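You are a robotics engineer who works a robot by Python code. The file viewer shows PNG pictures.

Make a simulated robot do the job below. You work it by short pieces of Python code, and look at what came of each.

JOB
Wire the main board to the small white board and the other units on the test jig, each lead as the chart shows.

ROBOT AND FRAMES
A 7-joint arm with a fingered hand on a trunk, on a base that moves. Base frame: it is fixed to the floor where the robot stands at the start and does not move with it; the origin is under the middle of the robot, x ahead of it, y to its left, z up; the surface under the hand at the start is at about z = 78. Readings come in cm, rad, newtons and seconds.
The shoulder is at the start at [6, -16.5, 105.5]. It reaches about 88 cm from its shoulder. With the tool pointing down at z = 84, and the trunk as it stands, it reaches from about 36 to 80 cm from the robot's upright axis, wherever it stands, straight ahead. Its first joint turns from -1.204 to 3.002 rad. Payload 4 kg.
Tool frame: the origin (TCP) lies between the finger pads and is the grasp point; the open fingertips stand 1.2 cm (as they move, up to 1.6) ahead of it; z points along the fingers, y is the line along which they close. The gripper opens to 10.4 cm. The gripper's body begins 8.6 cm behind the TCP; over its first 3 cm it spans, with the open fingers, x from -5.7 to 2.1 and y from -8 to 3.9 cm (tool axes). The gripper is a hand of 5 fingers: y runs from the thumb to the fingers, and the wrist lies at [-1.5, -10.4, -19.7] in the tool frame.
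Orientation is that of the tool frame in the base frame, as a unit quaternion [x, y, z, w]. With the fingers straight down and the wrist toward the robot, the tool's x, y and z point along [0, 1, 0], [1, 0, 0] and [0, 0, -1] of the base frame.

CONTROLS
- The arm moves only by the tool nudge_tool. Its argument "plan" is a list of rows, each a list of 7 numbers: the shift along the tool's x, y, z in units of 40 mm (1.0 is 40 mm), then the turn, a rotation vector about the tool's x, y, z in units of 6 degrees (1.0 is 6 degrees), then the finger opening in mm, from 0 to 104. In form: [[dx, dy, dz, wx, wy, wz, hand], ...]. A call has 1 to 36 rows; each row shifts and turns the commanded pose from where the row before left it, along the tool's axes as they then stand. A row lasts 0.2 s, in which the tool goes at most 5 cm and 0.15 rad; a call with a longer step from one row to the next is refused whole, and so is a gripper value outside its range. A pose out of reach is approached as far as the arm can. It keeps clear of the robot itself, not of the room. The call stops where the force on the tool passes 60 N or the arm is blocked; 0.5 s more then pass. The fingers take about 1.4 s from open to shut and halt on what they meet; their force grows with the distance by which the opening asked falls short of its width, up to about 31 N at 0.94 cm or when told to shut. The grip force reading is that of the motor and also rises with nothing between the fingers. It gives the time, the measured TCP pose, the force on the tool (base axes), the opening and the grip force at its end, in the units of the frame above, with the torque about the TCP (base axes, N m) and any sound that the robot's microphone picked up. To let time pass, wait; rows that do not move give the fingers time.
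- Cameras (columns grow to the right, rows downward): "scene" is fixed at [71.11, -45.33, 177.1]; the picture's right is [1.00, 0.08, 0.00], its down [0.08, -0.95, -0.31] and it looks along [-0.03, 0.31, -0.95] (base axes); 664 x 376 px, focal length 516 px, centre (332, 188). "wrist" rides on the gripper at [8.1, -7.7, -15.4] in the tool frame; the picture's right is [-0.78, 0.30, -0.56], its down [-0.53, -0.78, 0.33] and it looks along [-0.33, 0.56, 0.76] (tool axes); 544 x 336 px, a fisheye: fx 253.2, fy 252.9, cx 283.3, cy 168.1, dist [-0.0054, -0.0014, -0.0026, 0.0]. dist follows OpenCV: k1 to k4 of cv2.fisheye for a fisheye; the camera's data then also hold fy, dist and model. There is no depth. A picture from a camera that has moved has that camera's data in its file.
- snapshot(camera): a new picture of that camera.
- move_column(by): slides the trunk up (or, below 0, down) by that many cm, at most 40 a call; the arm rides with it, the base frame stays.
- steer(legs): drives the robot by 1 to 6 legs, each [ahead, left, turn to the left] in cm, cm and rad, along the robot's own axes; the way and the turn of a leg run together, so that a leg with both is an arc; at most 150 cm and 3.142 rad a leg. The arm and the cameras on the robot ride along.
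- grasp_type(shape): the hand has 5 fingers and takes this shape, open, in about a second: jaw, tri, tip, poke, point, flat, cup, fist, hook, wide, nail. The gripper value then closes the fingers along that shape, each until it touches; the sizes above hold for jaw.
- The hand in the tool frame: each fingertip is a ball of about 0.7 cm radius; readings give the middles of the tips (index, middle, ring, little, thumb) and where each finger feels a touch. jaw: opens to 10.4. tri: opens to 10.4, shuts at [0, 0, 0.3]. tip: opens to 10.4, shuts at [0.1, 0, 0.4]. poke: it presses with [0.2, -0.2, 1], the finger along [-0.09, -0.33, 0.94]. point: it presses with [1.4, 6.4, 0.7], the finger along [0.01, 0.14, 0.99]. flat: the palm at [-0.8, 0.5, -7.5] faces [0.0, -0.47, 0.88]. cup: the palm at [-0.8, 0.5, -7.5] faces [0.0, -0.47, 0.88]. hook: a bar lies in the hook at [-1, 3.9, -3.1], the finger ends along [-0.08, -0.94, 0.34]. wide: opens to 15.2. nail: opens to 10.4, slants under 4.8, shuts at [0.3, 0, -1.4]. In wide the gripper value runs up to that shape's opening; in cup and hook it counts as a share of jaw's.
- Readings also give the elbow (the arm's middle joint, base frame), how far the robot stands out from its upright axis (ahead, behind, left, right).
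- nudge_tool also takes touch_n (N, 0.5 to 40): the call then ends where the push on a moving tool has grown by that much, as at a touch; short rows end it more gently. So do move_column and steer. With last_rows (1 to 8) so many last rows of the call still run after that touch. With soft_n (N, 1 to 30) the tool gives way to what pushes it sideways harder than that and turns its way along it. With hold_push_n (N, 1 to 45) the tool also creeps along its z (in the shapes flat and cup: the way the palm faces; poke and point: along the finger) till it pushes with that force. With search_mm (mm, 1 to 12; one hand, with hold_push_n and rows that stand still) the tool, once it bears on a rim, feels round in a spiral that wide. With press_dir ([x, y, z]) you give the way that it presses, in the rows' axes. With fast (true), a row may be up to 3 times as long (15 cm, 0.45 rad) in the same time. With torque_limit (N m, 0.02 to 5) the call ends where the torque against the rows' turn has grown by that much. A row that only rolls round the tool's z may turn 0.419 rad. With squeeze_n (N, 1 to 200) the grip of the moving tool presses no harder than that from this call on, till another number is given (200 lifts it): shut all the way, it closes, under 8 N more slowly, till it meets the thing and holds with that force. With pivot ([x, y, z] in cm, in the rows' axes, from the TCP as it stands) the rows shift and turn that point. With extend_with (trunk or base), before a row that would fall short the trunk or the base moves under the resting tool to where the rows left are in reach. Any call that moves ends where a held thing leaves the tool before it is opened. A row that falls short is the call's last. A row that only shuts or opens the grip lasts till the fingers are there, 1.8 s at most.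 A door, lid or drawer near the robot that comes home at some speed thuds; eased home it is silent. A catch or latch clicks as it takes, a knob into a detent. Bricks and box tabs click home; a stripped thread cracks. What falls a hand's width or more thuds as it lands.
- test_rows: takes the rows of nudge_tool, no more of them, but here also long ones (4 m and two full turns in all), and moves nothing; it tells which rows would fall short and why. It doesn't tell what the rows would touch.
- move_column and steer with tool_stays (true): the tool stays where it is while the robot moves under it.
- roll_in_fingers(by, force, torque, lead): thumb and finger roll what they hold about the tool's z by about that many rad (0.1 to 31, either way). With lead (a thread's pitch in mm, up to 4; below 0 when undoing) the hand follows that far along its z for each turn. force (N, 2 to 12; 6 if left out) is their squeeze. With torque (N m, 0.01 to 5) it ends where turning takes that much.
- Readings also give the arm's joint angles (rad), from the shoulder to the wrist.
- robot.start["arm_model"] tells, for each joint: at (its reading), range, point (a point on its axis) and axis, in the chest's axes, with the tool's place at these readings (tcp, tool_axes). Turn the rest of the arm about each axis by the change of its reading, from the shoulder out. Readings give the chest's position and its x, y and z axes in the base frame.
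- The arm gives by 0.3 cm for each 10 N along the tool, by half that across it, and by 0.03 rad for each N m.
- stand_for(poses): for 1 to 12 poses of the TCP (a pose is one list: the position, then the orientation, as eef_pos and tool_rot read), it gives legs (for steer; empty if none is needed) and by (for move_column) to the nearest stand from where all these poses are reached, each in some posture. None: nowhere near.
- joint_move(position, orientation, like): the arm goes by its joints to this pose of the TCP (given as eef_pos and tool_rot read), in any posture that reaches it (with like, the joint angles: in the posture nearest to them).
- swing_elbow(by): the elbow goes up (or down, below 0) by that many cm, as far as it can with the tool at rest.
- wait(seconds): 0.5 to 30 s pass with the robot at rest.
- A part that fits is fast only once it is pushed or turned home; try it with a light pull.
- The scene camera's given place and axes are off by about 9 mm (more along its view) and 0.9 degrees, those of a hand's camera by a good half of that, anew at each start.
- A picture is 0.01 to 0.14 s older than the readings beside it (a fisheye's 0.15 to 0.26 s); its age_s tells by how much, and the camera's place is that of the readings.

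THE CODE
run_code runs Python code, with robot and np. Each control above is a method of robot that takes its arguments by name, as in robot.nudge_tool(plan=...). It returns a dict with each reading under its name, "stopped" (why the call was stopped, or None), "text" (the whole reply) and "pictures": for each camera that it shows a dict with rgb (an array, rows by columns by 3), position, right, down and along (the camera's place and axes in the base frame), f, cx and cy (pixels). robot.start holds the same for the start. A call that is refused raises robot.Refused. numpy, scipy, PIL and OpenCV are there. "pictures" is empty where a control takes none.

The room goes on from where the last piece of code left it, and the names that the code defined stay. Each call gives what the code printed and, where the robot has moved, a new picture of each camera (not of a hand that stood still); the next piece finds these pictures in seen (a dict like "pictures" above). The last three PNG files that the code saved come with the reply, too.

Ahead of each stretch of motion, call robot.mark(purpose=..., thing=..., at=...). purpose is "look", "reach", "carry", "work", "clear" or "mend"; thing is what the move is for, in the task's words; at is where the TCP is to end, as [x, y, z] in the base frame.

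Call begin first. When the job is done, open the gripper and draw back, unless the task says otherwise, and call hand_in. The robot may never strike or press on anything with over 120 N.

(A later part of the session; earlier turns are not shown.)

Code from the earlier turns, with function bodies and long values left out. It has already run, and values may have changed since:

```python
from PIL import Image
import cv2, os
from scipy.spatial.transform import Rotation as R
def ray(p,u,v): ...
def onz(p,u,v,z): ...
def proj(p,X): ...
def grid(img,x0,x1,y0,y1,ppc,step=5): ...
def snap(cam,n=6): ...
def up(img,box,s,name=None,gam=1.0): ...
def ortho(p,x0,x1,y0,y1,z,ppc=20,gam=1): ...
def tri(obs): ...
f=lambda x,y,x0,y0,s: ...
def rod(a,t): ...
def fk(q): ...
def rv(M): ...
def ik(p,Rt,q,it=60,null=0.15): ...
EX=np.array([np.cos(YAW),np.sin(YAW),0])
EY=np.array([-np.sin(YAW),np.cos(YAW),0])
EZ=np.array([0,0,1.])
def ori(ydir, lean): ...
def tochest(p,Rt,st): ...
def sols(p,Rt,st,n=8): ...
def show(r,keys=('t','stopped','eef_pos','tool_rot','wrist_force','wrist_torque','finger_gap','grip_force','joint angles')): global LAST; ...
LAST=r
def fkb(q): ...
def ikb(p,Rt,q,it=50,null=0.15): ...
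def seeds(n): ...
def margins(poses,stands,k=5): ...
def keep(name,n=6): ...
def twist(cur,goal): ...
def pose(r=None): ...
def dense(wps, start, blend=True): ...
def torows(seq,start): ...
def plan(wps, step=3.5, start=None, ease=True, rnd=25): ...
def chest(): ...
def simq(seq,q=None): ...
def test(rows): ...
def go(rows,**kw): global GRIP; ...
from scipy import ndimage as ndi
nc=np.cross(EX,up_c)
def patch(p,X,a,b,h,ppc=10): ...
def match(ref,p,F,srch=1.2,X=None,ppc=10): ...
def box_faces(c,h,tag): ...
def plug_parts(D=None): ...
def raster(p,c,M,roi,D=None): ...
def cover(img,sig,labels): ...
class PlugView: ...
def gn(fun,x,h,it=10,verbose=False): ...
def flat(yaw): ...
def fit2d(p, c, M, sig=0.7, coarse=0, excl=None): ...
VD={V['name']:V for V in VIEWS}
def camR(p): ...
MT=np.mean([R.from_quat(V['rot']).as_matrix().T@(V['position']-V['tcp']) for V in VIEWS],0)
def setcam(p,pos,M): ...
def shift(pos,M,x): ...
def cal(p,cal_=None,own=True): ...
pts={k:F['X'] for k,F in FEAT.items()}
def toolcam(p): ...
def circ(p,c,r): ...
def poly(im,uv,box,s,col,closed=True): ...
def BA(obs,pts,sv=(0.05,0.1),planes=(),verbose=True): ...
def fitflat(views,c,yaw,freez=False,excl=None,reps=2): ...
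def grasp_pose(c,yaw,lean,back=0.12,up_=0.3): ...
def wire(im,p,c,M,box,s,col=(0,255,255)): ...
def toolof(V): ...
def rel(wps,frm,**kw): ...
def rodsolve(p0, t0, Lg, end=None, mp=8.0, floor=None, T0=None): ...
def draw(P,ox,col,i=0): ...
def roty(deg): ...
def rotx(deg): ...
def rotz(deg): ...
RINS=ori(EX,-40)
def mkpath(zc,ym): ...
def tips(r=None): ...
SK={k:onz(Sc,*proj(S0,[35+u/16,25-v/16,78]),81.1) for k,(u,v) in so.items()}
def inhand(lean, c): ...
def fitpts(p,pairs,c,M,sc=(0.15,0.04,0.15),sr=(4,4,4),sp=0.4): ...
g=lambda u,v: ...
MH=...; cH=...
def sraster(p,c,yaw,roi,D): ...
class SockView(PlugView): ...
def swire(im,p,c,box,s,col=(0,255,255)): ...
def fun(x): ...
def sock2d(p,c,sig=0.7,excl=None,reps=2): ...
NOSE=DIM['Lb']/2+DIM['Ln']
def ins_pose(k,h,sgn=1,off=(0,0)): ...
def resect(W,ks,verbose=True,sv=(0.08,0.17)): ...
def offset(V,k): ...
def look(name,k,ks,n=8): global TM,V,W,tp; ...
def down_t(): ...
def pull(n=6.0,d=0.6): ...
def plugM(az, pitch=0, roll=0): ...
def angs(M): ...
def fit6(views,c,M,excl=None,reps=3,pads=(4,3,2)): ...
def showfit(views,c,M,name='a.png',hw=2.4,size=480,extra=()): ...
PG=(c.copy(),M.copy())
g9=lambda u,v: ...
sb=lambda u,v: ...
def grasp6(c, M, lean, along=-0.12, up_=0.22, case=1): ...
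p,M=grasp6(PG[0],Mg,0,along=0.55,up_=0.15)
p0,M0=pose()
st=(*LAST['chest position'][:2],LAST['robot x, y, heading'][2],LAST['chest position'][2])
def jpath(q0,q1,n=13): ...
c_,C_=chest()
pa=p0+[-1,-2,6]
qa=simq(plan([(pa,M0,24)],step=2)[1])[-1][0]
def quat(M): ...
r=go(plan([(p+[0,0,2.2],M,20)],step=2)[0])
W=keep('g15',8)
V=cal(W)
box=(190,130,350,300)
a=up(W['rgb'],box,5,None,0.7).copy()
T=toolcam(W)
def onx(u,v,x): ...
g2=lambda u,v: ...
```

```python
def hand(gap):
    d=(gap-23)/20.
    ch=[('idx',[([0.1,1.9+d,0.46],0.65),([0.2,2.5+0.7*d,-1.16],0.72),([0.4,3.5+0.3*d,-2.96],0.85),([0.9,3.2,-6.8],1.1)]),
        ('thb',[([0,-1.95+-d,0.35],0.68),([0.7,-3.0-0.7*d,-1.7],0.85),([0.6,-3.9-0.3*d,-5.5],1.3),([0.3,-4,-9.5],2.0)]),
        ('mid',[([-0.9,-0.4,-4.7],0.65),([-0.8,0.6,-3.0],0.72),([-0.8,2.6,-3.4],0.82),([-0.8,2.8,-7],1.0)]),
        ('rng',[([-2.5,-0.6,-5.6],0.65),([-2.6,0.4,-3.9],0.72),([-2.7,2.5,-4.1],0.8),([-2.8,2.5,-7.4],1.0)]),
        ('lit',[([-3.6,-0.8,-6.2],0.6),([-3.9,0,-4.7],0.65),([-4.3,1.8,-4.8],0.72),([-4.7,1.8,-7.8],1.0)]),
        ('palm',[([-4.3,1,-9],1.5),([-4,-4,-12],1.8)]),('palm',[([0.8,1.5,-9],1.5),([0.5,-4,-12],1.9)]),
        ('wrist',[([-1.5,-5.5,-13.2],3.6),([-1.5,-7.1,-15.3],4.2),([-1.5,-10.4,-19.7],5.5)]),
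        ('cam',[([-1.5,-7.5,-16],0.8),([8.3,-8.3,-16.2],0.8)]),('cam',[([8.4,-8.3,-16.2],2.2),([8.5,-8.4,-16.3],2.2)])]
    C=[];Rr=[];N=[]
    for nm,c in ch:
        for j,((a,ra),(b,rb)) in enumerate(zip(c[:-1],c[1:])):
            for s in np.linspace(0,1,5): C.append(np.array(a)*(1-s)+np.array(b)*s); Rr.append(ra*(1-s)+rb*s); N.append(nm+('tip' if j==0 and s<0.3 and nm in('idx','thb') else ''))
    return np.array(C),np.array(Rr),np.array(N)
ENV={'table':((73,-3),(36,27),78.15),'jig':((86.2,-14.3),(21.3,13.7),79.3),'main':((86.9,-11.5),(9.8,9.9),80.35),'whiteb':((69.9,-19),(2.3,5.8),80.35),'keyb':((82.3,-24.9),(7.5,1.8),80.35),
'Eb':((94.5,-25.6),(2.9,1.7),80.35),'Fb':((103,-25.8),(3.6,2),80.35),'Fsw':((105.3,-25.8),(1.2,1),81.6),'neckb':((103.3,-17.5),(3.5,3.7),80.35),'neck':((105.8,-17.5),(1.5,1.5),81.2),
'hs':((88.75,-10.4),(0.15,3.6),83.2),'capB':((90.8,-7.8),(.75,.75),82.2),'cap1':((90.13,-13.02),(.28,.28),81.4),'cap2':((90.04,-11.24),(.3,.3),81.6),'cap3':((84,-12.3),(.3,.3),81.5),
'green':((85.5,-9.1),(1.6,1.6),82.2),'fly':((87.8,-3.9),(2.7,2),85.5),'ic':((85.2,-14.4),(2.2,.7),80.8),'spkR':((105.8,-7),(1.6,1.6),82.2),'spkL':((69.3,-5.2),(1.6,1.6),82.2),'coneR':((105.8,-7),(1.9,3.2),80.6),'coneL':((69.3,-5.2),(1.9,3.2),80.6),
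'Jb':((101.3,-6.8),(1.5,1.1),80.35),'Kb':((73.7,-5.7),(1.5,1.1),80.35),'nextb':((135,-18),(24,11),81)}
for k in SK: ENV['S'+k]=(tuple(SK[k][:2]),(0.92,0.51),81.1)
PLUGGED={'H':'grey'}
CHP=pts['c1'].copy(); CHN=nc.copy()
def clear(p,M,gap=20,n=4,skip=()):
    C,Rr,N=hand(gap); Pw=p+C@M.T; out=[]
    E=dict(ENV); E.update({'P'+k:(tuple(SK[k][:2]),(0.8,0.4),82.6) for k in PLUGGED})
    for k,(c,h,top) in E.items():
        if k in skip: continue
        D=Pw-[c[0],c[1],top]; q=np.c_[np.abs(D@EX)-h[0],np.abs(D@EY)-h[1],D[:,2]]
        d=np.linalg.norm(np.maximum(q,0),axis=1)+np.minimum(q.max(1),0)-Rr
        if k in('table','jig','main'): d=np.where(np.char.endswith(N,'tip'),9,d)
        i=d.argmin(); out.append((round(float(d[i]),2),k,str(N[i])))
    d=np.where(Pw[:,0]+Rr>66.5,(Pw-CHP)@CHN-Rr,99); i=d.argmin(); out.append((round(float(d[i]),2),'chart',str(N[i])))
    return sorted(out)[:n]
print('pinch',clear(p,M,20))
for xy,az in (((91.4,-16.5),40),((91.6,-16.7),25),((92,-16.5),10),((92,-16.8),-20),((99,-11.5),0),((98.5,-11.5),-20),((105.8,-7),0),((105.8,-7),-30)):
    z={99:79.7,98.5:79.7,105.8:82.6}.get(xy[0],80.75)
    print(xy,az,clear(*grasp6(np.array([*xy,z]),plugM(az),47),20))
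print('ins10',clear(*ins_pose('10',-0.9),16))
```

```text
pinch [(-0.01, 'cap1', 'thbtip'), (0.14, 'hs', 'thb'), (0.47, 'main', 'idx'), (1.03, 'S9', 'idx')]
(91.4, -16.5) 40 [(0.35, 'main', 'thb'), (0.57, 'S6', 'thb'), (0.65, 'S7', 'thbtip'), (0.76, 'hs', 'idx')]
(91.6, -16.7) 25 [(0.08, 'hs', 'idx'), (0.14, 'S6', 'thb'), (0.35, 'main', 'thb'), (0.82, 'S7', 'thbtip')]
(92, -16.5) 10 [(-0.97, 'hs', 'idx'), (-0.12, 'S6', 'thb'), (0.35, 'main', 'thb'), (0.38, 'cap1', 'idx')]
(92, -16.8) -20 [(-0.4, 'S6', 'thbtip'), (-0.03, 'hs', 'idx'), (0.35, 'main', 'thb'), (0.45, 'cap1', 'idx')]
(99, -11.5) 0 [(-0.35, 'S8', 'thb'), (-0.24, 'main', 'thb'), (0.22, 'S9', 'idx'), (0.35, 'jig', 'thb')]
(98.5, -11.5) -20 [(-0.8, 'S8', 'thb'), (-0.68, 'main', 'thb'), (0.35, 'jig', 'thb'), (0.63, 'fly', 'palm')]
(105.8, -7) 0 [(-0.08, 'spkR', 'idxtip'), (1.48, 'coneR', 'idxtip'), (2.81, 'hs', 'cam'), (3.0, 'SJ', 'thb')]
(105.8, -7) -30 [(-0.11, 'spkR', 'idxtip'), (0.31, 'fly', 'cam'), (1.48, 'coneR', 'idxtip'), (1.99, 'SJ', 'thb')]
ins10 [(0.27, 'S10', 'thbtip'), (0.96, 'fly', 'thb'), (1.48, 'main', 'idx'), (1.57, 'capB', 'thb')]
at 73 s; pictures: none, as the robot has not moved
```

```python
def hmap(P):
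    h=np.zeros(len(P)); E=dict(ENV); E.update({'P'+k:(tuple(SK[k][:2]),(0.8,0.4),82.6) for k in PLUGGED})
    for k,(c,hh,top) in E.items():
        D=P[:,:2]-c; m=(np.abs(D@EX[:2])<hh[0])&(np.abs(D@EY[:2])<hh[1]); h[m]=np.maximum(h[m],top)
    return h
foot=np.array([[a,b,0] for a in(-0.7,0,0.6) for b in(-0.8,0,0.8)]); ring=np.array([[a,b,0] for a in(1.0,1.6) for b in(-0.8,0,0.8)]+[[-1.2,0,0],[-2,0,0]])
res_=[]
for az in (-90,-70,-55,-35,-15,10,40):
    Mz=plugM(az); best=[]
    for x in np.arange(78,107,0.5):
        for y in np.arange(-27,-3,0.5):
            h=hmap(foot@Mz.T+[x,y,0])
            if np.ptp(h)>0.05 or h[0]<79 or hmap(ring@Mz.T+[x,y,0]).max()>h[0]+0.05: continue
            cc=np.array([x,y,h[0]+0.4])
            cl=[v for v in clear(*grasp6(cc,Mz,46,up_=0.3),20,n=8) if not(v[2].endswith('tip') and abs(ENV.get(v[1],(0,0,0))[2]-h[0])<0.05)]
            cl=[v for v in cl if not (v[1] in('main','jig') and v[0]>0.3)]
            if cl[0][0]>0.25: best.append((cl[0][0],float(x),float(y),float(h[0]),cl[0][1]))
    print(az,sorted(best,reverse=True)[:9])
```

```text
-90 [(2.58, 81.0, -25.5, 80.35, 'spkL'), (2.41, 81.0, -25.0, 80.35, 'S5'), (2.41, 80.5, -25.5, 80.35, 'spkL'), (2.4, 81.5, -25.5, 80.35, 'SD'), (2.39, 81.5, -25.0, 80.35, 'S5'), (2.37, 80.5, -25.0, 80.35, 'spkL'), (2.28, 80.0, -25.5, 80.35, 'spkL'), (2.25, 80.0, -25.0, 80.35, 'spkL'), (2.23, 81.5, -26.0, 80.35, 'SD')]
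-70 [(2.65, 79.0, -25.5, 80.35, 'table'), (2.65, 78.5, -25.5, 80.35, 'table'), (2.62, 78.5, -25.0, 80.35, 'S4'), (2.59, 79.5, -25.5, 80.35, 'S5'), (2.53, 79.0, -25.0, 80.35, 'S5'), (2.41, 80.0, -25.5, 80.35, 'S5'), (2.34, 78.5, -24.5, 80.35, 'S4'), (2.3, 78.0, -25.5, 80.35, 'whiteb'), (2.28, 79.0, -24.5, 80.35, 'S5')]
-55 [(2.65, 79.5, -25.5, 80.35, 'table'), (2.65, 79.0, -25.5, 80.35, 'table'), (2.58, 89.0, -5.0, 85.5, 'chart'), (2.58, 80.0, -25.5, 80.35, 'S5'), (2.51, 78.5, -25.5, 80.35, 'whiteb'), (2.39, 78.5, -25.0, 80.35, 'S4'), (2.38, 79.5, -25.0, 80.35, 'S4'), (2.37, 79.0, -25.0, 80.35, 'S4'), (2.34, 80.0, -25.0, 80.35, 'S5')]
-35 [(4.17, 86.5, -3.5, 85.5, 'green'), (3.97, 87.0, -3.5, 85.5, 'hs'), (3.91, 86.5, -4.0, 85.5, 'green'), (3.78, 87.0, -4.0, 85.5, 'hs'), (3.7, 86.5, -4.5, 85.5, 'green'), (3.68, 87.5, -3.5, 85.5, 'hs'), (3.65, 87.0, -4.5, 85.5, 'hs'), (3.48, 87.5, -4.0, 85.5, 'hs'), (3.42, 88.0, -3.5, 85.5, 'hs')]
-15 [(4.01, 86.0, -3.5, 85.5, 'green'), (3.84, 86.5, -3.5, 85.5, 'hs'), (3.78, 86.0, -4.0, 85.5, 'green'), (3.68, 86.5, -4.0, 85.5, 'hs'), (3.6, 86.0, -4.5, 85.5, 'green'), (3.57, 86.5, -4.5, 85.5, 'hs'), (3.54, 87.0, -3.5, 85.5, 'hs'), (3.37, 87.0, -4.0, 85.5, 'hs'), (3.28, 87.5, -3.5, 85.5, 'hs')]
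10 [(3.66, 86.0, -3.5, 85.5, 'hs'), (3.5, 86.0, -4.0, 85.5, 'hs'), (3.4, 86.0, -4.5, 85.5, 'hs'), (3.37, 86.5, -3.5, 85.5, 'hs'), (3.21, 86.5, -4.0, 85.5, 'hs'), (3.13, 87.0, -3.5, 85.5, 'hs'), (3.1, 86.5, -4.5, 85.5, 'hs'), (2.95, 87.5, -3.5, 85.5, 'hs'), (2.95, 87.0, -4.0, 85.5, 'hs')]
40 [(3.14, 86.5, -3.5, 85.5, 'hs'), (2.99, 89.5, -3.5, 85.5, 'hs'), (2.98, 87.0, -3.5, 85.5, 'hs'), (2.92, 86.5, -4.0, 85.5, 'hs'), (2.89, 89.0, -3.5, 85.5, 'hs'), (2.88, 89.5, -4.0, 85.5, 'hs'), (2.87, 87.5, -3.5, 85.5, 'hs'), (2.85, 88.5, -3.5, 85.5, 'hs'), (2.84, 88.0, -3.5, 85.5, 'hs')]
at 73 s; pictures: none, as the robot has not moved
```

```python
for az in (-90,-70,-55,-35,-15,10,25,40):
    Mz=plugM(az); best=[]
    for x in np.arange(82,107,0.33):
        for y in np.arange(-22,-8,0.33):
            h=hmap(foot@Mz.T+[x,y,0])
            if np.ptp(h)>0.05 or h[0]<79 or h[0]>80.4 or hmap(ring@Mz.T+[x,y,0]).max()>h[0]+0.05: continue
            cc=np.array([x,y,h[0]+0.4])
            cl=[v for v in clear(*grasp6(cc,Mz,45,up_=0.3),20,n=8) if not(v[2].endswith('tip') and abs(ENV.get(v[1],(0,0,0))[2]-h[0])<0.05)]
            cl=[v for v in cl if not (v[1] in('main','jig') and v[0]>0.3)]
            if cl[0][0]>0.1: best.append((cl[0][0],round(float(x),1),round(float(y),1),cl[0][1]))
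    o=[]
    for b in sorted(best,reverse=True):
        if all(np.hypot(b[1]-a[1],b[2]-a[2])>2 for a in o): o.append(b)
    print(az,o[:5])
```

```text
-90 [(0.44, 86.9, -17.4, 'ic'), (0.24, 90.2, -16.7, 'hs'), (0.23, 93.9, -16.1, 'S8'), (0.23, 82.3, -16.4, 'ic')]
-70 [(0.53, 89.9, -16.7, 'ic'), (0.2, 91.9, -17.1, 'hs'), (0.11, 91.2, -20.7, 'S6')]
-55 [(0.68, 91.2, -16.4, 'S6'), (0.19, 91.2, -20.0, 'S6'), (0.17, 88.9, -16.7, 'hs'), (0.16, 86.0, -19.7, 'S5'), (0.15, 95.2, -16.1, 'S8')]
-35 [(0.62, 91.6, -15.7, 'hs'), (0.58, 86.3, -19.4, 'S5'), (0.55, 91.6, -19.7, 'S7'), (0.39, 82.0, -9.1, 'green'), (0.22, 82.0, -17.7, 'S4')]
-15 [(0.78, 86.9, -20.0, 'S6'), (0.72, 91.9, -20.4, 'S6'), (0.52, 82.0, -8.5, 'S2'), (0.48, 82.0, -17.7, 'ic'), (0.38, 82.0, -20.0, 'S5')]
10 [(0.8, 92.2, -19.4, 'S6'), (0.72, 86.6, -19.0, 'S5'), (0.52, 82.0, -16.7, 'S5'), (0.32, 82.0, -8.8, 'S3'), (0.28, 99.8, -10.5, 'Jb')]
25 [(0.66, 92.2, -19.0, 'S6'), (0.64, 86.6, -18.7, 'S5'), (0.55, 82.0, -8.5, 'green'), (0.38, 93.5, -20.7, 'S7'), (0.18, 99.8, -9.8, 'main')]
40 [(0.62, 91.2, -17.1, 'S6'), (0.51, 86.3, -18.4, 'S5'), (0.46, 93.9, -20.7, 'SE'), (0.19, 91.9, -19.0, 'S6'), (0.19, 88.9, -13.4, 'hs')]
at 73 s; pictures: none, as the robot has not moved
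```

```python
cc=np.array([91.2,-16.4,80.75])
for l in (0,10,20,30,40,45,48): print(l,clear(*grasp6(cc,plugM(-55),l,up_=0.3),20,n=3))
V=resect(W,['9','8','6','3','2','1','10']); tp,TM=toolof(V)
c,Mp,e=fit6([V,resect(VD['g14'],['G','7','8','9','10'],False)],*PG,reps=1,pads=(2,)); print(c,angs(Mp),e)
p,M=grasp6(c,plugM(-54.5,5.6,-6),0,along=0.58,up_=0.15)
rows=rel([(p+[0,0,1.0],M,20),(p+[0,0,-0.3],M,20)],(tp,TM),step=0.45,ease=False,rnd=3)
r=go(rows,touch_n=2); tips()
W=keep('g16',6); a=up(W['rgb'],(230,160,330,270),7,None,0.7)
Image.fromarray(a).save('a.png')
```

```text
0 [(0.63, 'S6', 'thbtip'), (0.75, 'S8', 'idx'), (0.77, 'main', 'idx')]
10 [(0.64, 'S6', 'thbtip'), (0.73, 'main', 'idx'), (0.75, 'S8', 'idx')]
20 [(0.65, 'S6', 'thbtip'), (0.68, 'main', 'idx'), (0.76, 'S8', 'idx')]
30 [(0.6, 'main', 'idx'), (0.65, 'S6', 'thbtip'), (0.77, 'S8', 'idx')]
40 [(0.51, 'main', 'idx'), (0.66, 'S6', 'thbtip'), (0.77, 'S8', 'idx')]
45 [(0.46, 'main', 'idx'), (0.66, 'S6', 'thbtip'), (0.78, 'S8', 'idx')]
48 [(0.42, 'main', 'thb'), (0.67, 'S6', 'thbtip'), (0.74, 'ic', 'thb')]
resect  9(0.5,0.1|11) 8(0.6,0.2|13) 6(0.7,0.4|16) 3(1.0,0.7|12) 2(1.1,0.7|10) 1(1.1,0.8|11) 10(0.4,-0.0|15) 
  x [-0.02 -0.04 -0.03 -0.03 -0.08  0.11] res [0.2 0.1 0.3 0.2 0.2 0.4 0.4]
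[ 91.68 -12.45  80.87] [-54.7   3.4 -12.5] 8.733200725694251
{'t': 74.6, 'stopped': "stopped in row 6: the force on the tool changed by as much as was asked; the commanded pose now lies on the row's line, as far along as the tool got", 'eef_pos': [92.34, -12.93, 81.62], 'tool_rot': [0.455, 0.888, -0.025, -0.068], 'wrist_force': [-0.1, 0.5, 0.4], 'wrist_torque': [0.01, -0.02, 0.0], 'finger_gap': 2.15, 'grip_force': 0.2, 'joint angles': [0.379, 1.372, -0.841, 1.374, 0.881, -0.794, 1.384]}
tips [-0.04, 1.72, 0.34] [-0.07, -1.88, 0.36] touch None
at 75 s; pictures: scene, wrist, a.png
```

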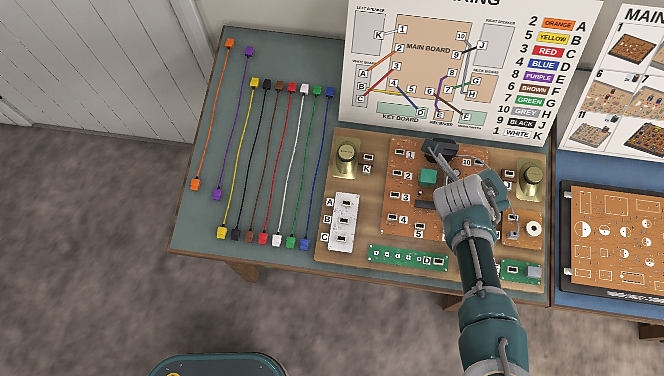

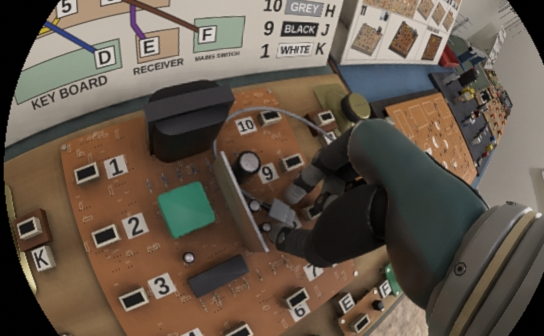

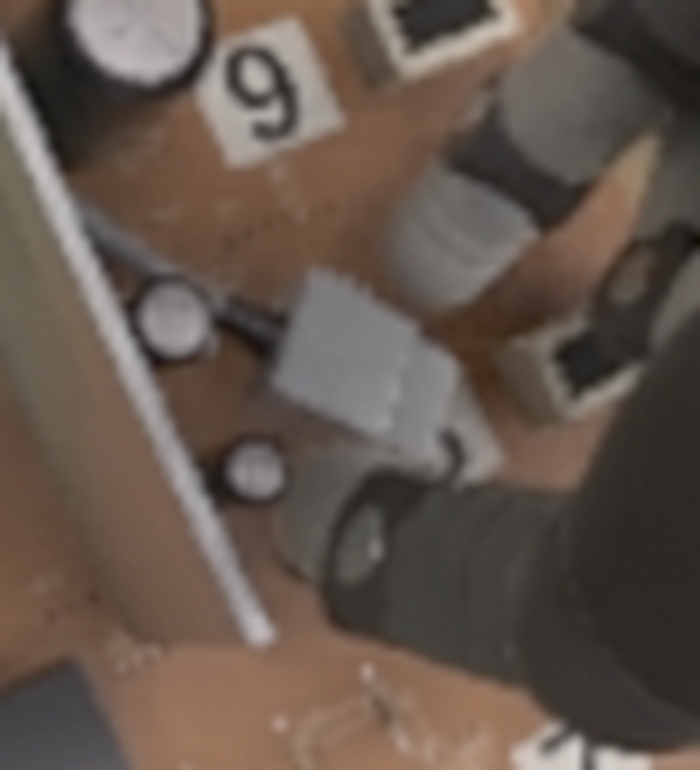

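```python
p0,M0=pose(); it=p0+M0@np.array(LAST['fingertips'][0])
M1=M0@R.from_rotvec([np.radians(-5.5),0,0]).as_matrix(); p1=it-M1@np.array(LAST['fingertips'][0])-EZ*0.05
print(M1[:,1],(p1+M1@np.array(LAST['fingertips'][4])),clear(p1,M1,20))
r=go(plan([(p1,M1,20)],step=1.2,ease=False)[0],touch_n=3); tips()
r=go([[0,0,0,0,0,0,0]],squeeze_n=10); tips()
W=keep('g17',6); a=up(W['rgb'],(230,160,330,270),7,None,0.7)
robot.mark(purpose='carry',thing='grey lead, second plug (to where the hand has room)',at=[91.7,-16.8,81.5])
p0,M0=pose(); r=go(plan([(p0+[0.1,-0.2,1.0],M0,0)],step=0.5,ease=False)[0]); tips()
W=keep('g18',6); b=up(W['rgb'],(230,160,330,270),7,None,0.7)
Image.fromarray(np.hstack([a,b])).save('a.png')
```

```text
[ 0.81  0.58 -0.01] [ 90.78 -14.06  81.06] [(0.02, 'cap1', 'thbtip'), (0.12, 'hs', 'thb'), (0.71, 'main', 'idx'), (0.97, 'S8', 'idxtip')]
{'t': 75.5, 'stopped': None, 'eef_pos': [92.07, -12.95, 81.49], 'tool_rot': [0.457, 0.888, 0.016, -0.044], 'wrist_force': [0.9, -0.1, -0.2], 'wrist_torque': [0.02, -0.01, 0.01], 'finger_gap': 2.16, 'grip_force': 0.1, 'joint angles': [0.337, 1.379, -0.846, 1.44, 0.684, -0.796, 1.573]}
tips [-0.04, 1.72, 0.34] [-0.07, -1.88, 0.36] touch [None, None, None, None, [0.73, -1.86, 0.41]]
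{'t': 76.5, 'stopped': None, 'eef_pos': [92.07, -12.92, 81.51], 'tool_rot': [0.457, 0.888, 0.017, -0.044], 'wrist_force': [0.8, 0.0, 0.0], 'wrist_torque': [0.01, -0.01, -0.01], 'finger_gap': 1.0, 'grip_force': 10.5, 'joint angles': [0.339, 1.379, -0.846, 1.44, 0.684, -0.796, 1.573]}
tips [0.03, 1.38, 0.42] [0.0, -1.32, 0.24] touch [[0.12, 0.99, 0.46], None, None, None, [0.01, -0.81, 0.4]]
{'t': 77.5, 'stopped': None, 'eef_pos': [92.19, -13.27, 82.49], 'tool_rot': [0.457, 0.888, 0.016, -0.044], 'wrist_force': [-0.1, 0.9, 0.2], 'wrist_torque': [0.02, 0.0, 0.02], 'finger_gap': 0.99, 'grip_force': 10.3, 'joint angles': [0.333, 1.41, -0.843, 1.468, 0.703, -0.801, 1.574]}
tips [0.19, 1.29, 0.39] [0.0, -1.32, 0.24] touch [[0.02, 0.97, 0.45], None, None, None, [-0.05, -0.72, 0.42]]
at 78 s; pictures: scene, wrist, a.png
```

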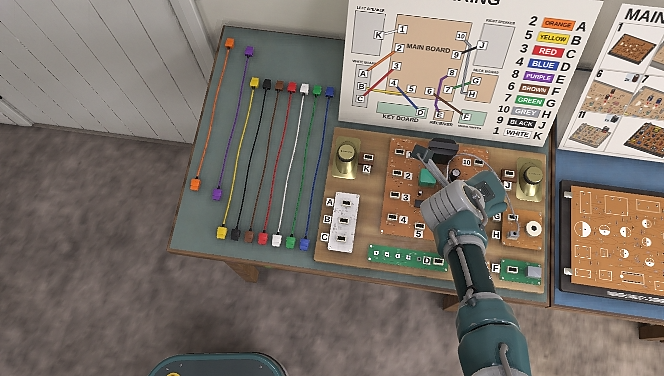

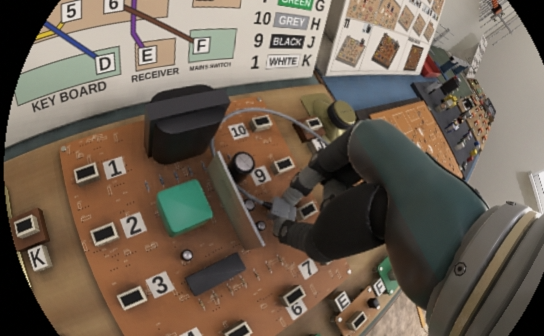

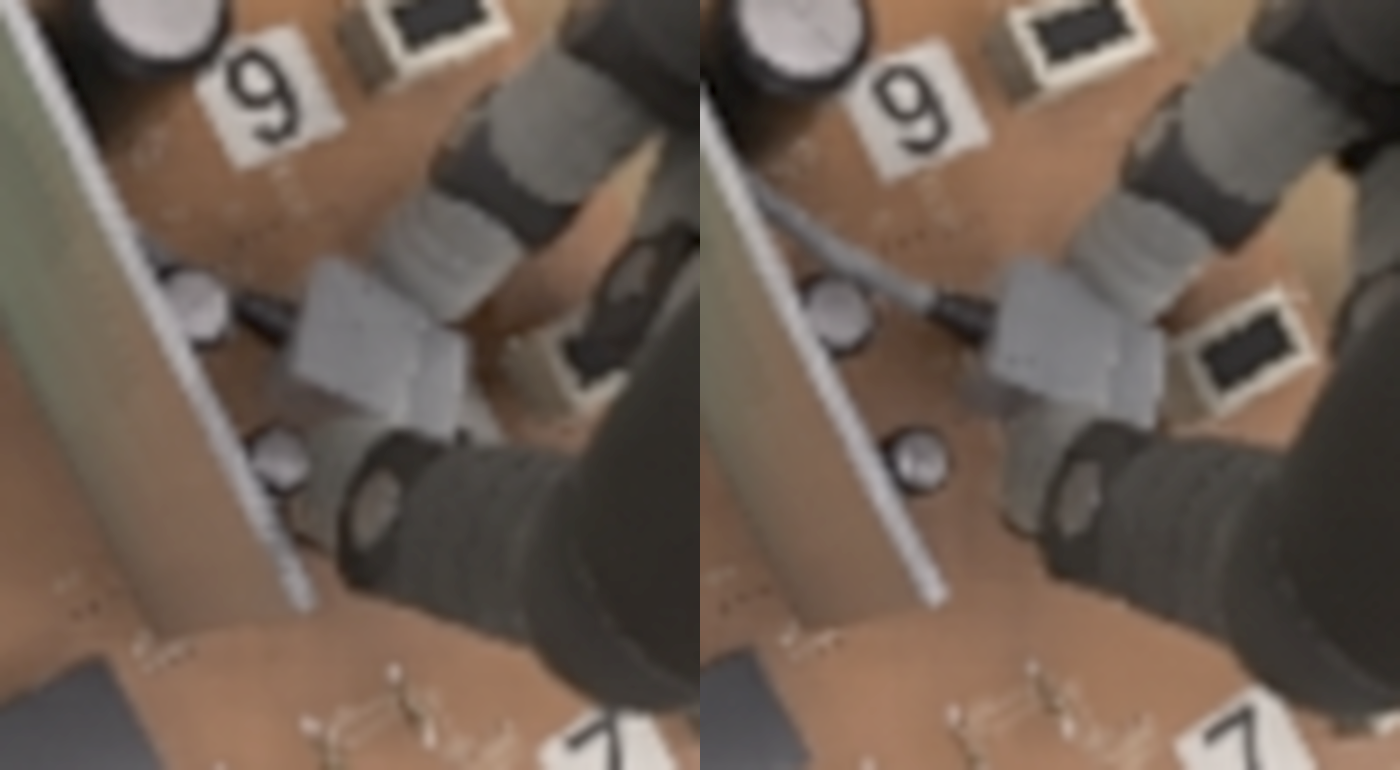

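```python
p0,M0=pose(); M1=rotz(-3)@M0; pt=np.array([91.55,-16.9,81.45])
r=go(plan([(p0+[0.1,-2,0.1],M0,0),(pt+[0,0,0.8],M1,0)],step=1.2,rnd=8)[0]+plan([(pt-[0,0,0.25],M1,0)],start=(pt+[0,0,.8],M1,0),step=0.3,ease=False)[0],touch_n=2.5); tips()
p0,M0=pose()
r=go([[0,0,0,0,0,0,20]]); tips()
W=keep('g19',6); VD['g19']=W; V=resect(W,['9','8','3','2','4']); tp,TM=toolof(V)
def thumbmask(W,gap=None):
    # pixels hidden by the thumb
    tip=W['tips'][4]; d=tip[1]+1.95; m=np.zeros((336,544),np.uint8); Tc=toolcam(W)
    ch=[(tip,0.72),(np.array([0.75,-3.0+0.7*d,-1.7]),0.85),(np.array([0.6,-3.9+.3*d,-5.5]),1.3)]
    for (a,ra),(b,rb) in zip(ch[:-1],ch[1:]):
        cv2.fillConvexPoly(m,cv2.convexHull(np.round(np.vstack([circ(Tc,a,ra),circ(Tc,b,rb)])).astype(np.int32)),1)
    return ndi.binary_dilation(m>0,iterations=1)
c,yaw,e=fitflat([V],[91.2,-16.4,80.77],np.radians(-58),excl=[thumbmask(W)]); print(c,np.degrees(yaw),e); showfit([V],c,flat(yaw),size=600)
```

```text
{'t': 80.8, 'stopped': "stopped in row 10: the force on the tool changed by as much as was asked; the commanded pose now lies on the row's line, as far along as the tool got", 'eef_pos': [91.68, -16.7, 81.55], 'tool_rot': [0.48, 0.876, 0.016, -0.043], 'wrist_force': [0.0, -0.9, 0.2], 'wrist_torque': [0.04, -0.03, -0.01], 'finger_gap': 0.92, 'grip_force': 10.3, 'joint angles': [0.244, 1.48, -0.873, 1.573, 0.634, -0.796, 1.782]}
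tips [0.02, 1.28, 0.41] [0.09, -1.3, 0.33] touch [[0.15, 0.94, 0.36], None, None, None, [0.12, -0.75, 0.38]]
{'t': 82.0, 'stopped': None, 'eef_pos': [91.66, -16.68, 81.57], 'tool_rot': [0.48, 0.876, 0.016, -0.043], 'wrist_force': [-1.1, -0.8, 2.1], 'wrist_torque': [-0.02, -0.01, -0.03], 'finger_gap': 1.88, 'grip_force': 0.0, 'joint angles': [0.244, 1.48, -0.873, 1.573, 0.634, -0.796, 1.782]}
tips [0.06, 1.92, 0.36] [0.15, -1.75, 0.35] touch [[0.24, 2.09, 1.29], None, None, None, None]
resect  9(1.0,-1.2|11) 8(1.1,-1.1|14) 3(0.6,-0.6|9) 2(0.8,-0.6|11) 4(0.8,0.1|13) 
  x [-0.06  0.04  0.05 -0.1  -0.09  0.06] res [0.2 0.1 0.2 0.3 0.3]
[ 91.27 -16.21  80.77] -57.33991698623964 9.094127395175594
at 85 s; pictures: scene, wrist, a.png
```

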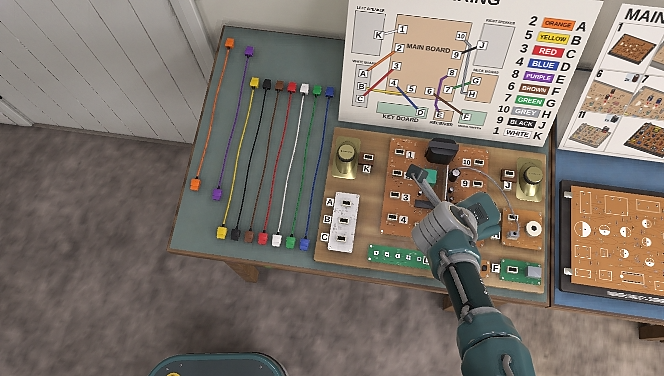

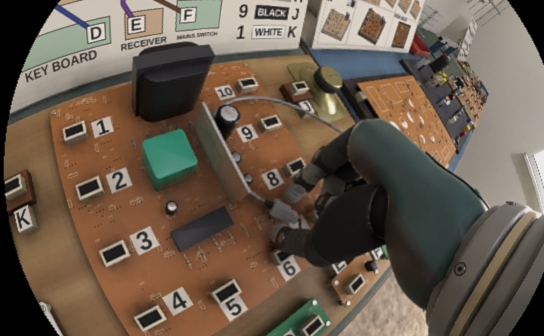

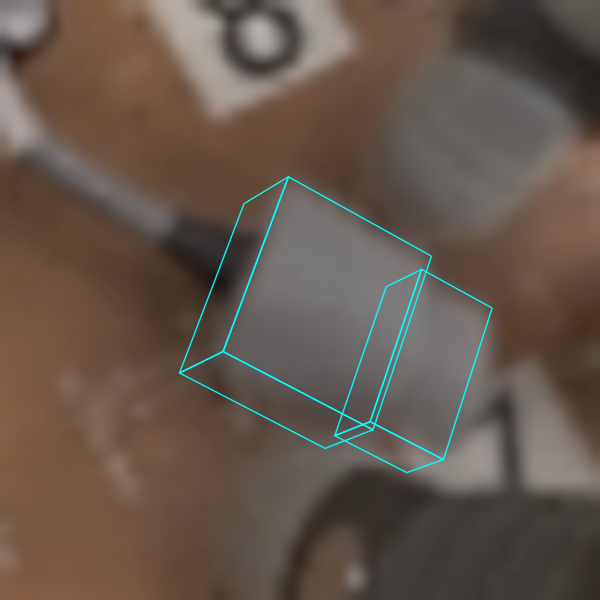

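```python
robot.mark(purpose='reach',thing='grey lead, second plug',at=[91.1,-16,81.3])
Mp=flat(yaw); p,M=grasp6(c,Mp,48,along=-0.1,up_=0.22); print(clear(p,M,21))
pm,Mm=grasp6(c,Mp,22,along=0.1,up_=0.55)
rows=rel([(pm,Mm,21),(p+EZ*0.25,M,21)],(tp,TM),step=3,rnd=10); test(rows)
r=go(rows,touch_n=5)
if not r['stopped']:
    r=go(plan([(pose()[0]-EZ*0.5,pose()[1],21)],step=0.25,ease=False)[0],touch_n=2); tips()
W=keep('g20',6); VD['g20']=W; V=resect(W,['9','8']); tp,TM=toolof(V); print(TM.T@(c-tp)); box=(240,165,330,265)
a=up(W['rgb'],box,8,None,0.65).copy(); wire(a,V,c,Mp,box,8); Image.fromarray(a).save('a.png')
```

```text
[(0.36, 'main', 'thb'), (0.53, 'ic', 'thb'), (0.57, 'S8', 'idxtip'), (0.87, 'S6', 'thbtip')]
TEST 12 every row is in reach
fingertips at the last pose, as now bent (base frame): [[92.7, -15.3, 81.3], [89.2, -13.7, 85.4], [89.2, -14.3, 87.2], [89.3, -14.6, 88.4], [89.7, -17.0, 81.3]]
{'t': 88.0, 'stopped': None, 'eef_pos': [91.09, -15.91, 81.51], 'tool_rot': [0.438, 0.802, -0.195, 0.356], 'wrist_force': [-0.5, 0.2, -0.5], 'wrist_torque': [-0.03, -0.02, -0.01], 'finger_gap': 2.06, 'grip_force': 0.1, 'joint angles': [0.7, 0.941, -1.025, 1.117, 0.326, -1.691, 1.049]}
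{'t': 89.4, 'stopped': "stopped in row 2: the force on the tool changed by as much as was asked; the commanded pose now lies on the row's line, as far along as the tool got", 'eef_pos': [91.15, -15.97, 81.23], 'tool_rot': [0.438, 0.802, -0.195, 0.356], 'wrist_force': [0.1, 0.3, 0.6], 'wrist_torque': [-0.01, 0.01, 0.02], 'finger_gap': 2.06, 'grip_force': 0.1, 'joint angles': [0.698, 0.934, -1.025, 1.105, 0.323, -1.682, 1.049]}
tips [0.07, 1.66, 0.42] [-0.08, -1.8, 0.31] touch [None, None, None, None, [0.29, -2.09, 1.33]]
resect  9(-4.3,2.9|6) 8(-1.6,3.9|4) 
  x [ 0.14 -0.17  0.02  0.27  0.13  0.11] res [2.  0.9]
[ 0.17 -0.31  0.66]
at 89 s; pictures: scene, wrist, a.png
```

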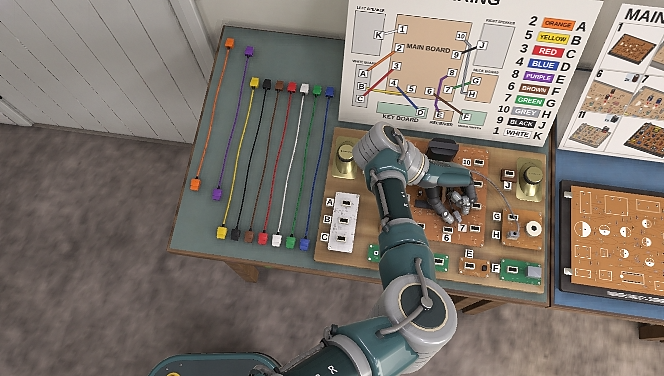

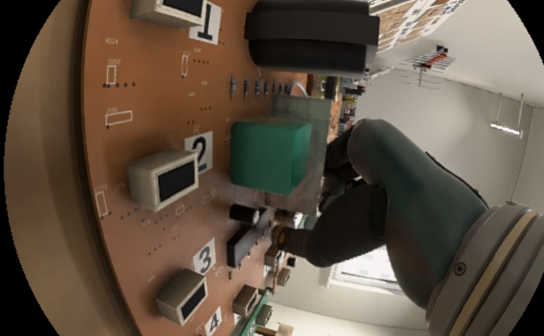

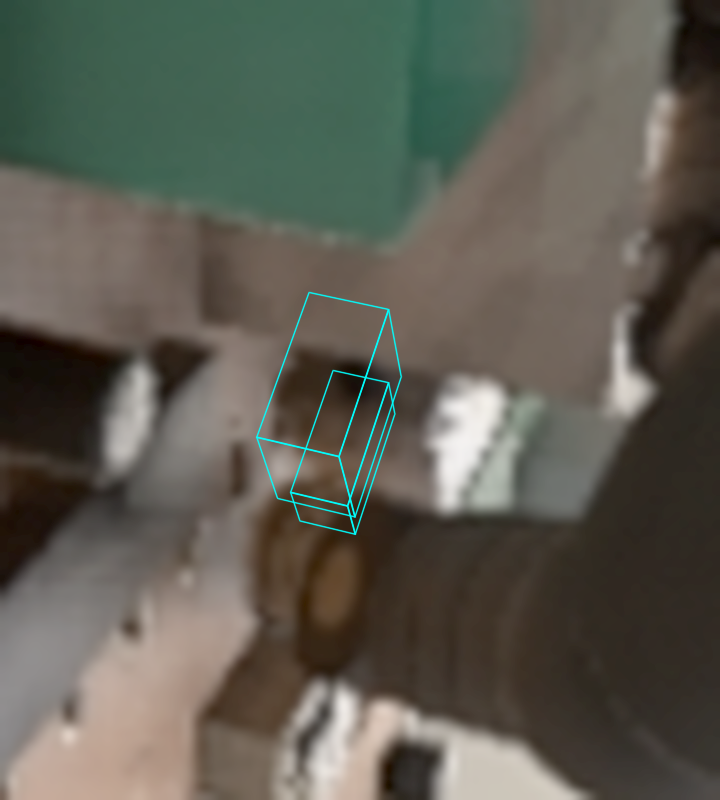

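```python
S=snap('scene',3); Sv=cal(S); bx=(430,185,485,235); a=up(S['rgb'],bx,14,None,0.7).copy(); b=a.copy(); wire(b,Sv,c,Mp,bx,14)
p0,M0=pose()
for i in (0,4): poly(b,circ(Sv,p0+M0@np.array(LAST['fingertips'][i]),0.65),np.array(bx),14,(255,0,0))
Image.fromarray(np.hstack([a,b])).save('a.png')
```

```text
at 89 s; pictures: a.png
```

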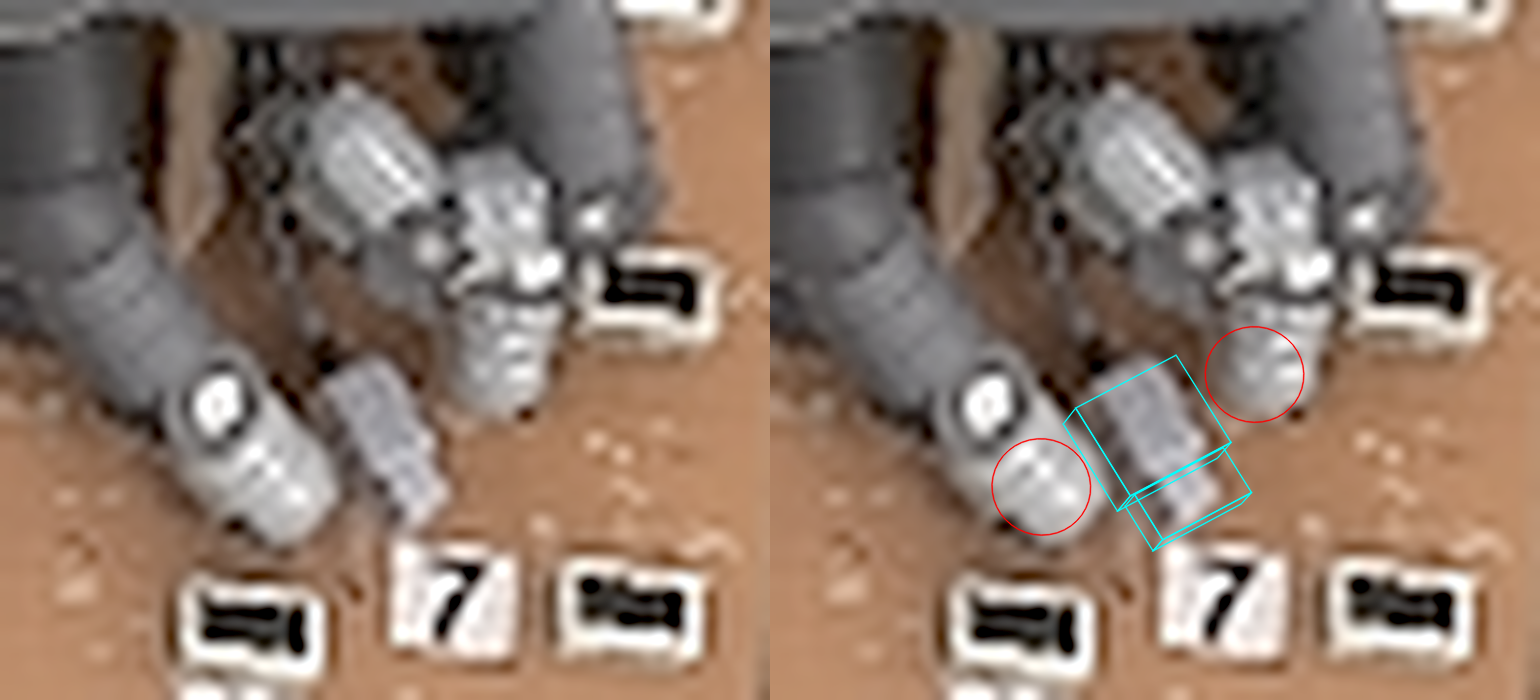

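```python
c0=onz(Sv,*f(375,420,430,185,14),81.95)-[0,0,.8]; print(c0)
ex=np.zeros((376,664),bool)
for i in (0,4):
    m=np.zeros((376,664),np.uint8); cv2.fillConvexPoly(m,np.round(circ(Sv,p0+M0@np.array(LAST['fingertips'][i]),0.75)).astype(np.int32),1); ex|=m>0
for rep in range(2):
    pv=PlugView(Sv,c0,plugM(-58,0,90),0.5,pad=2,excl=ex)
    x,e=gn(lambda x:pv.res(c0+[x[0],x[1],0],plugM(-58+x[2],0,90+x[3])),[0,0,0,0],[.05,.05,3,4],8); print(x,e)
    c0=c0+[x[0],x[1],0]
Mp=plugM(-58+x[2],0,90+x[3]); showfit([Sv],c0,Mp,size=500)
print('in tool',M0.T@(c0-p0),'\n',M0.T@Mp)
def ins_pose(k,h,sgn=1,off=(0,0)):
    Mp=np.stack([-EZ,sgn*EX,np.cross(-EZ,sgn*EX)],1); T_=Mp@MH.T
    return SK[k]+EX*off[0]+EY*off[1]+EZ*(h+NOSE)-T_@cH,T_
cH=np.array([-0.05,-0.1,0.5]); MH=M0.T@plugM(-57.3,0,90)
for sg in (1,-1):
    pp,MM=ins_pose('10',-0.8,sg); print(sg,MM[:,1],MM[:,2],clear(pp,MM,8),[(q,round(m,2)) for q,m in sols(pp,MM,st,10)[:1]])
```

```text
[ 90.99 -16.39  81.15]
[ 0.09  0.13 -3.93  3.84] 20.098062859299624
[ 0.    0.01 -3.84  4.88] 18.691767846778376
in tool [-0.08 -0.2   0.21] 
 [[-0.67 -0.73  0.12]
 [-0.08 -0.09 -0.99]
 [ 0.74 -0.67 -0.  ]]
1 [ 0.06  1.   -0.  ] [-0.67  0.04 -0.74] [(0.27, 'S10', 'thbtip'), (1.43, 'main', 'idx'), (1.53, 'SJ', 'lit'), (1.69, 'spkR', 'lit')] []
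-1 [-0.06 -1.   -0.  ] [ 0.67 -0.04 -0.74] [(-2.28, 'fly', 'lit'), (-0.35, 'hs', 'lit'), (-0.33, 'chart', 'wrist'), (0.27, 'S10', 'thbtip')] []
at 89 s; pictures: a.png
```

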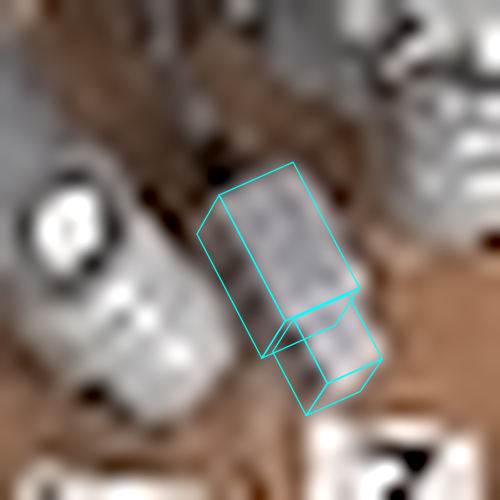

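```python
r=go([[-0.01/4,-0.1/4,-0.25/4,0,0,0,16],[0,0,0,0,0,0,0]],squeeze_n=15); tips()
robot.mark(purpose='carry',thing='grey lead, second plug',at=[95.5,-5,82.5])
p0,M0=pose()
rows,seq=plan([(p0+[0,0,3],M0,0),(np.array([93,-12,92]),ori(rotz(-30)@EY,15),0)],step=2,rnd=12); test(rows)
r=go(rows,touch_n=5); tips()
W=keep('g21',8); VD['g21']=W; a=up(W['rgb'],(255,175,315,245),10,None,0.7); b=up(W['rgb'],(150,110,375,285),4,None,0.7)
Image.fromarray(np.hstack([a,b])).save('a.png')
```

```text
{'t': 90.7, 'stopped': None, 'eef_pos': [91.08, -15.81, 81.47], 'tool_rot': [0.438, 0.802, -0.195, 0.356], 'wrist_force': [0.8, 0.3, -0.6], 'wrist_torque': [-0.01, -0.03, 0.01], 'finger_gap': 1.23, 'grip_force': 14.9, 'joint angles': [0.7, 0.934, -1.025, 1.11, 0.321, -1.691, 1.049]}
tips [0.27, 0.89, 0.2] [0.15, -0.95, 0.12] touch [[0.21, 0.49, 0.33], None, None, None, [0.07, -0.4, 0.22]]
TEST 15 every row is in reach
fingertips at the last pose, as now bent (base frame): [[93.2, -11.2, 91.6], [92.1, -12.1, 97.3], [93.1, -13.2, 98.4], [93.8, -13.8, 99.3], [92.3, -12.9, 91.8]]
{'t': 96.0, 'stopped': None, 'eef_pos': [92.8, -12.17, 92.06], 'tool_rot': [0.286, 0.949, -0.036, 0.127], 'wrist_force': [0.0, -0.5, -0.5], 'wrist_torque': [-0.01, 0.02, -0.02], 'finger_gap': 1.18, 'grip_force': 14.7, 'joint angles': [0.524, 1.468, -0.808, 1.578, 0.756, -1.061, 0.977]}
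tips [0.31, 1.07, 0.21] [0.17, -0.89, 0.1] touch [[0.34, 0.51, 0.3], None, None, None, [0.2, -0.42, 0.23]]
at 96 s; pictures: scene, wrist, a.png
```

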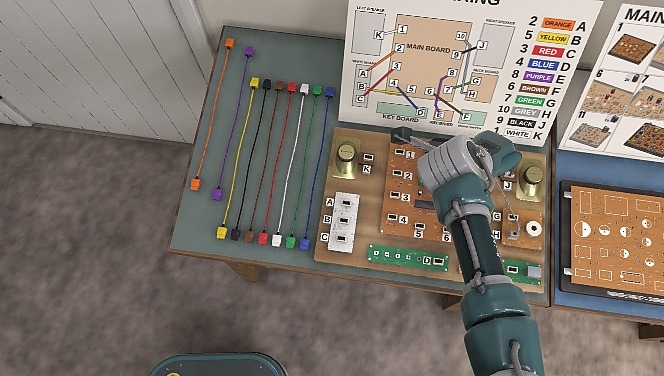

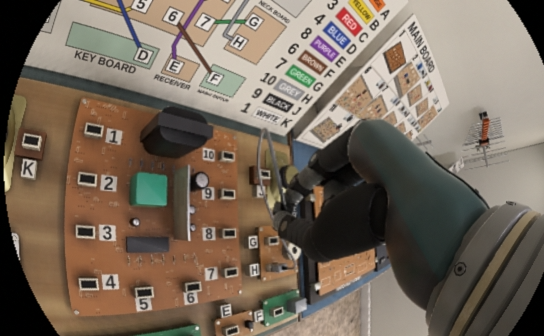

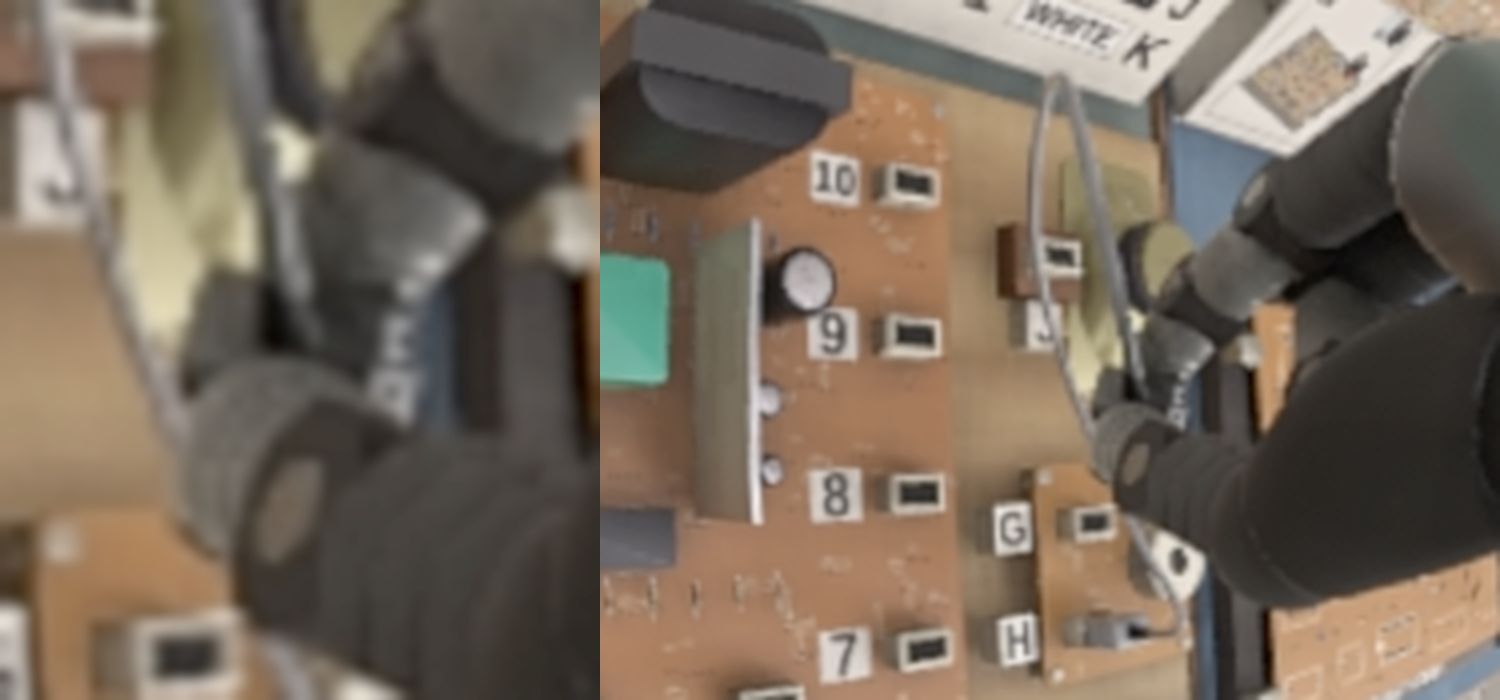

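```python
cH=np.array([0.05,0.03,0.4]); MH=np.stack([inhand(48,0*cH)[1][:,0],-inhand(48,0*cH)[1][:,2],inhand(48,0*cH)[1][:,1]],1); print(MH,np.linalg.det(MH), M0.T@plugM(-57.3,0,90))
MH=M0.T@plugM(-57.3,0,90)
RT=ins_pose('10',0,1)[1]
poses={'farB':((65,9,79),ori(-EX,50)),'farO':((42,19,79),ori(-EX,50)),'farP':((46,17,79),ori(-EX,50)),'farY':((49,10,79),ori(-EX,50)),
'K':((75,-6,82),RINS),'C':((71,-23,82),RINS),'D':((89,-26,82),RINS),'J':((101,-7,82),RINS),'F':((101,-26,82),RINS),'hi7':((95,-18,106),RINS),'hi9':((95,-9,106),RINS),'T10':((95.4,-5,82.5),RT),'TJ':((101,-7,82.5),RT),'TG':((102,-16,82.5),RT)}
print('                  ',' '.join('%6s'%k for k in poses))
base=[(x,y,np.radians(h),z) for h in (85,100) for x,y in ((48,-60),(55,-60),(55,-65),(62,-62)) for z in (112,124.7)]
M_=margins(list(poses.values()),base,6)
for s_,m in zip(base,M_): print('%4d %4d %4d %4d'%(s_[0],s_[1],round(np.degrees(s_[2])),s_[3]),' '.join('%6.2f'%v if v>=0 else '     -' for v in m))
```

```text
[[-0.67  0.74  0.  ]
 [ 0.   -0.    1.  ]
 [ 0.74  0.67  0.  ]] 1.0000000000000002 [[-0.67 -0.74  0.  ]
 [ 0.   -0.   -1.  ]
 [ 0.74 -0.67  0.  ]]
                     farB   farO   farP   farY      K      C      D      J      F    hi7    hi9    T10     TJ     TG
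  48  -60   85  112   1.06   0.38   0.54   0.80   0.38   0.05   0.07   0.74   0.33   0.26   0.35   0.84   0.53   0.62
  48  -60   85  124   0.94      -      -   0.67   0.53   0.36   0.38   0.13   0.60   0.24   0.50   0.23      -   0.45
  55  -60   85  112   0.92   0.07   0.40   0.66   0.33   0.12      -   0.57   0.16   0.14   0.22   0.81   0.75   0.84
  55  -60   85  124   0.78      -      -   0.52   0.39   0.42   0.31   0.88   0.45   0.11   0.35   0.84   0.62   0.89
  55  -65   85  112   0.72      -      -   0.53   0.39   0.25   0.10   0.62   0.27   0.19   0.24   0.84   0.75   0.77
  55  -65   85  124   0.63      -      -   0.27   0.46   0.36   0.41   0.85   0.55   0.27   0.40   0.49      -   0.77
  62  -62   85  112   0.85      -      -   0.40   0.27   0.22   0.01   0.44   0.08   0.10   0.15   1.08   0.91   0.67
  62  -62   85  124   0.69      -      -   0.24   0.34   0.31   0.33   0.70   0.39   0.10   0.30   1.03   0.91   1.00
  48  -60  100  112   1.01   0.82   0.98   1.00   0.40      -   0.02   0.71   0.31   0.20   0.40   0.71   0.65   0.88
  48  -60  100  124   1.15   0.39   0.70   0.99   0.54   0.28   0.32   0.91   0.55   0.17   0.41   0.50      -   0.51
  55  -60  100  112   0.96   0.65   0.77   0.96   0.26   0.00      -   0.56   0.13   0.05   0.31   0.91   0.69   0.63
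  55  -60  100  124   1.10      -   0.56   0.89   0.38   0.33   0.26   0.78   0.43   0.02   0.28   0.92   0.74   0.73
  55  -65  100  112   1.06      -   0.62   0.86   0.39   0.12   0.02   0.52   0.21   0.19   0.36   0.89   0.66   0.73
  55  -65  100  124   0.94      -      -   0.76   0.40   0.42   0.34   0.57   0.50   0.16   0.45   0.70   0.38   0.85
  62  -62  100  112   1.04   0.16   0.56   0.60   0.28   0.16      -   0.51   0.02   0.01   0.19   0.93   0.95   0.71
  62  -62  100  124   1.06      -      -   0.67   0.34   0.29   0.26   0.67   0.32      -   0.27   0.95   0.94   0.81
at 96 s; pictures: none, as the robot has not moved
```

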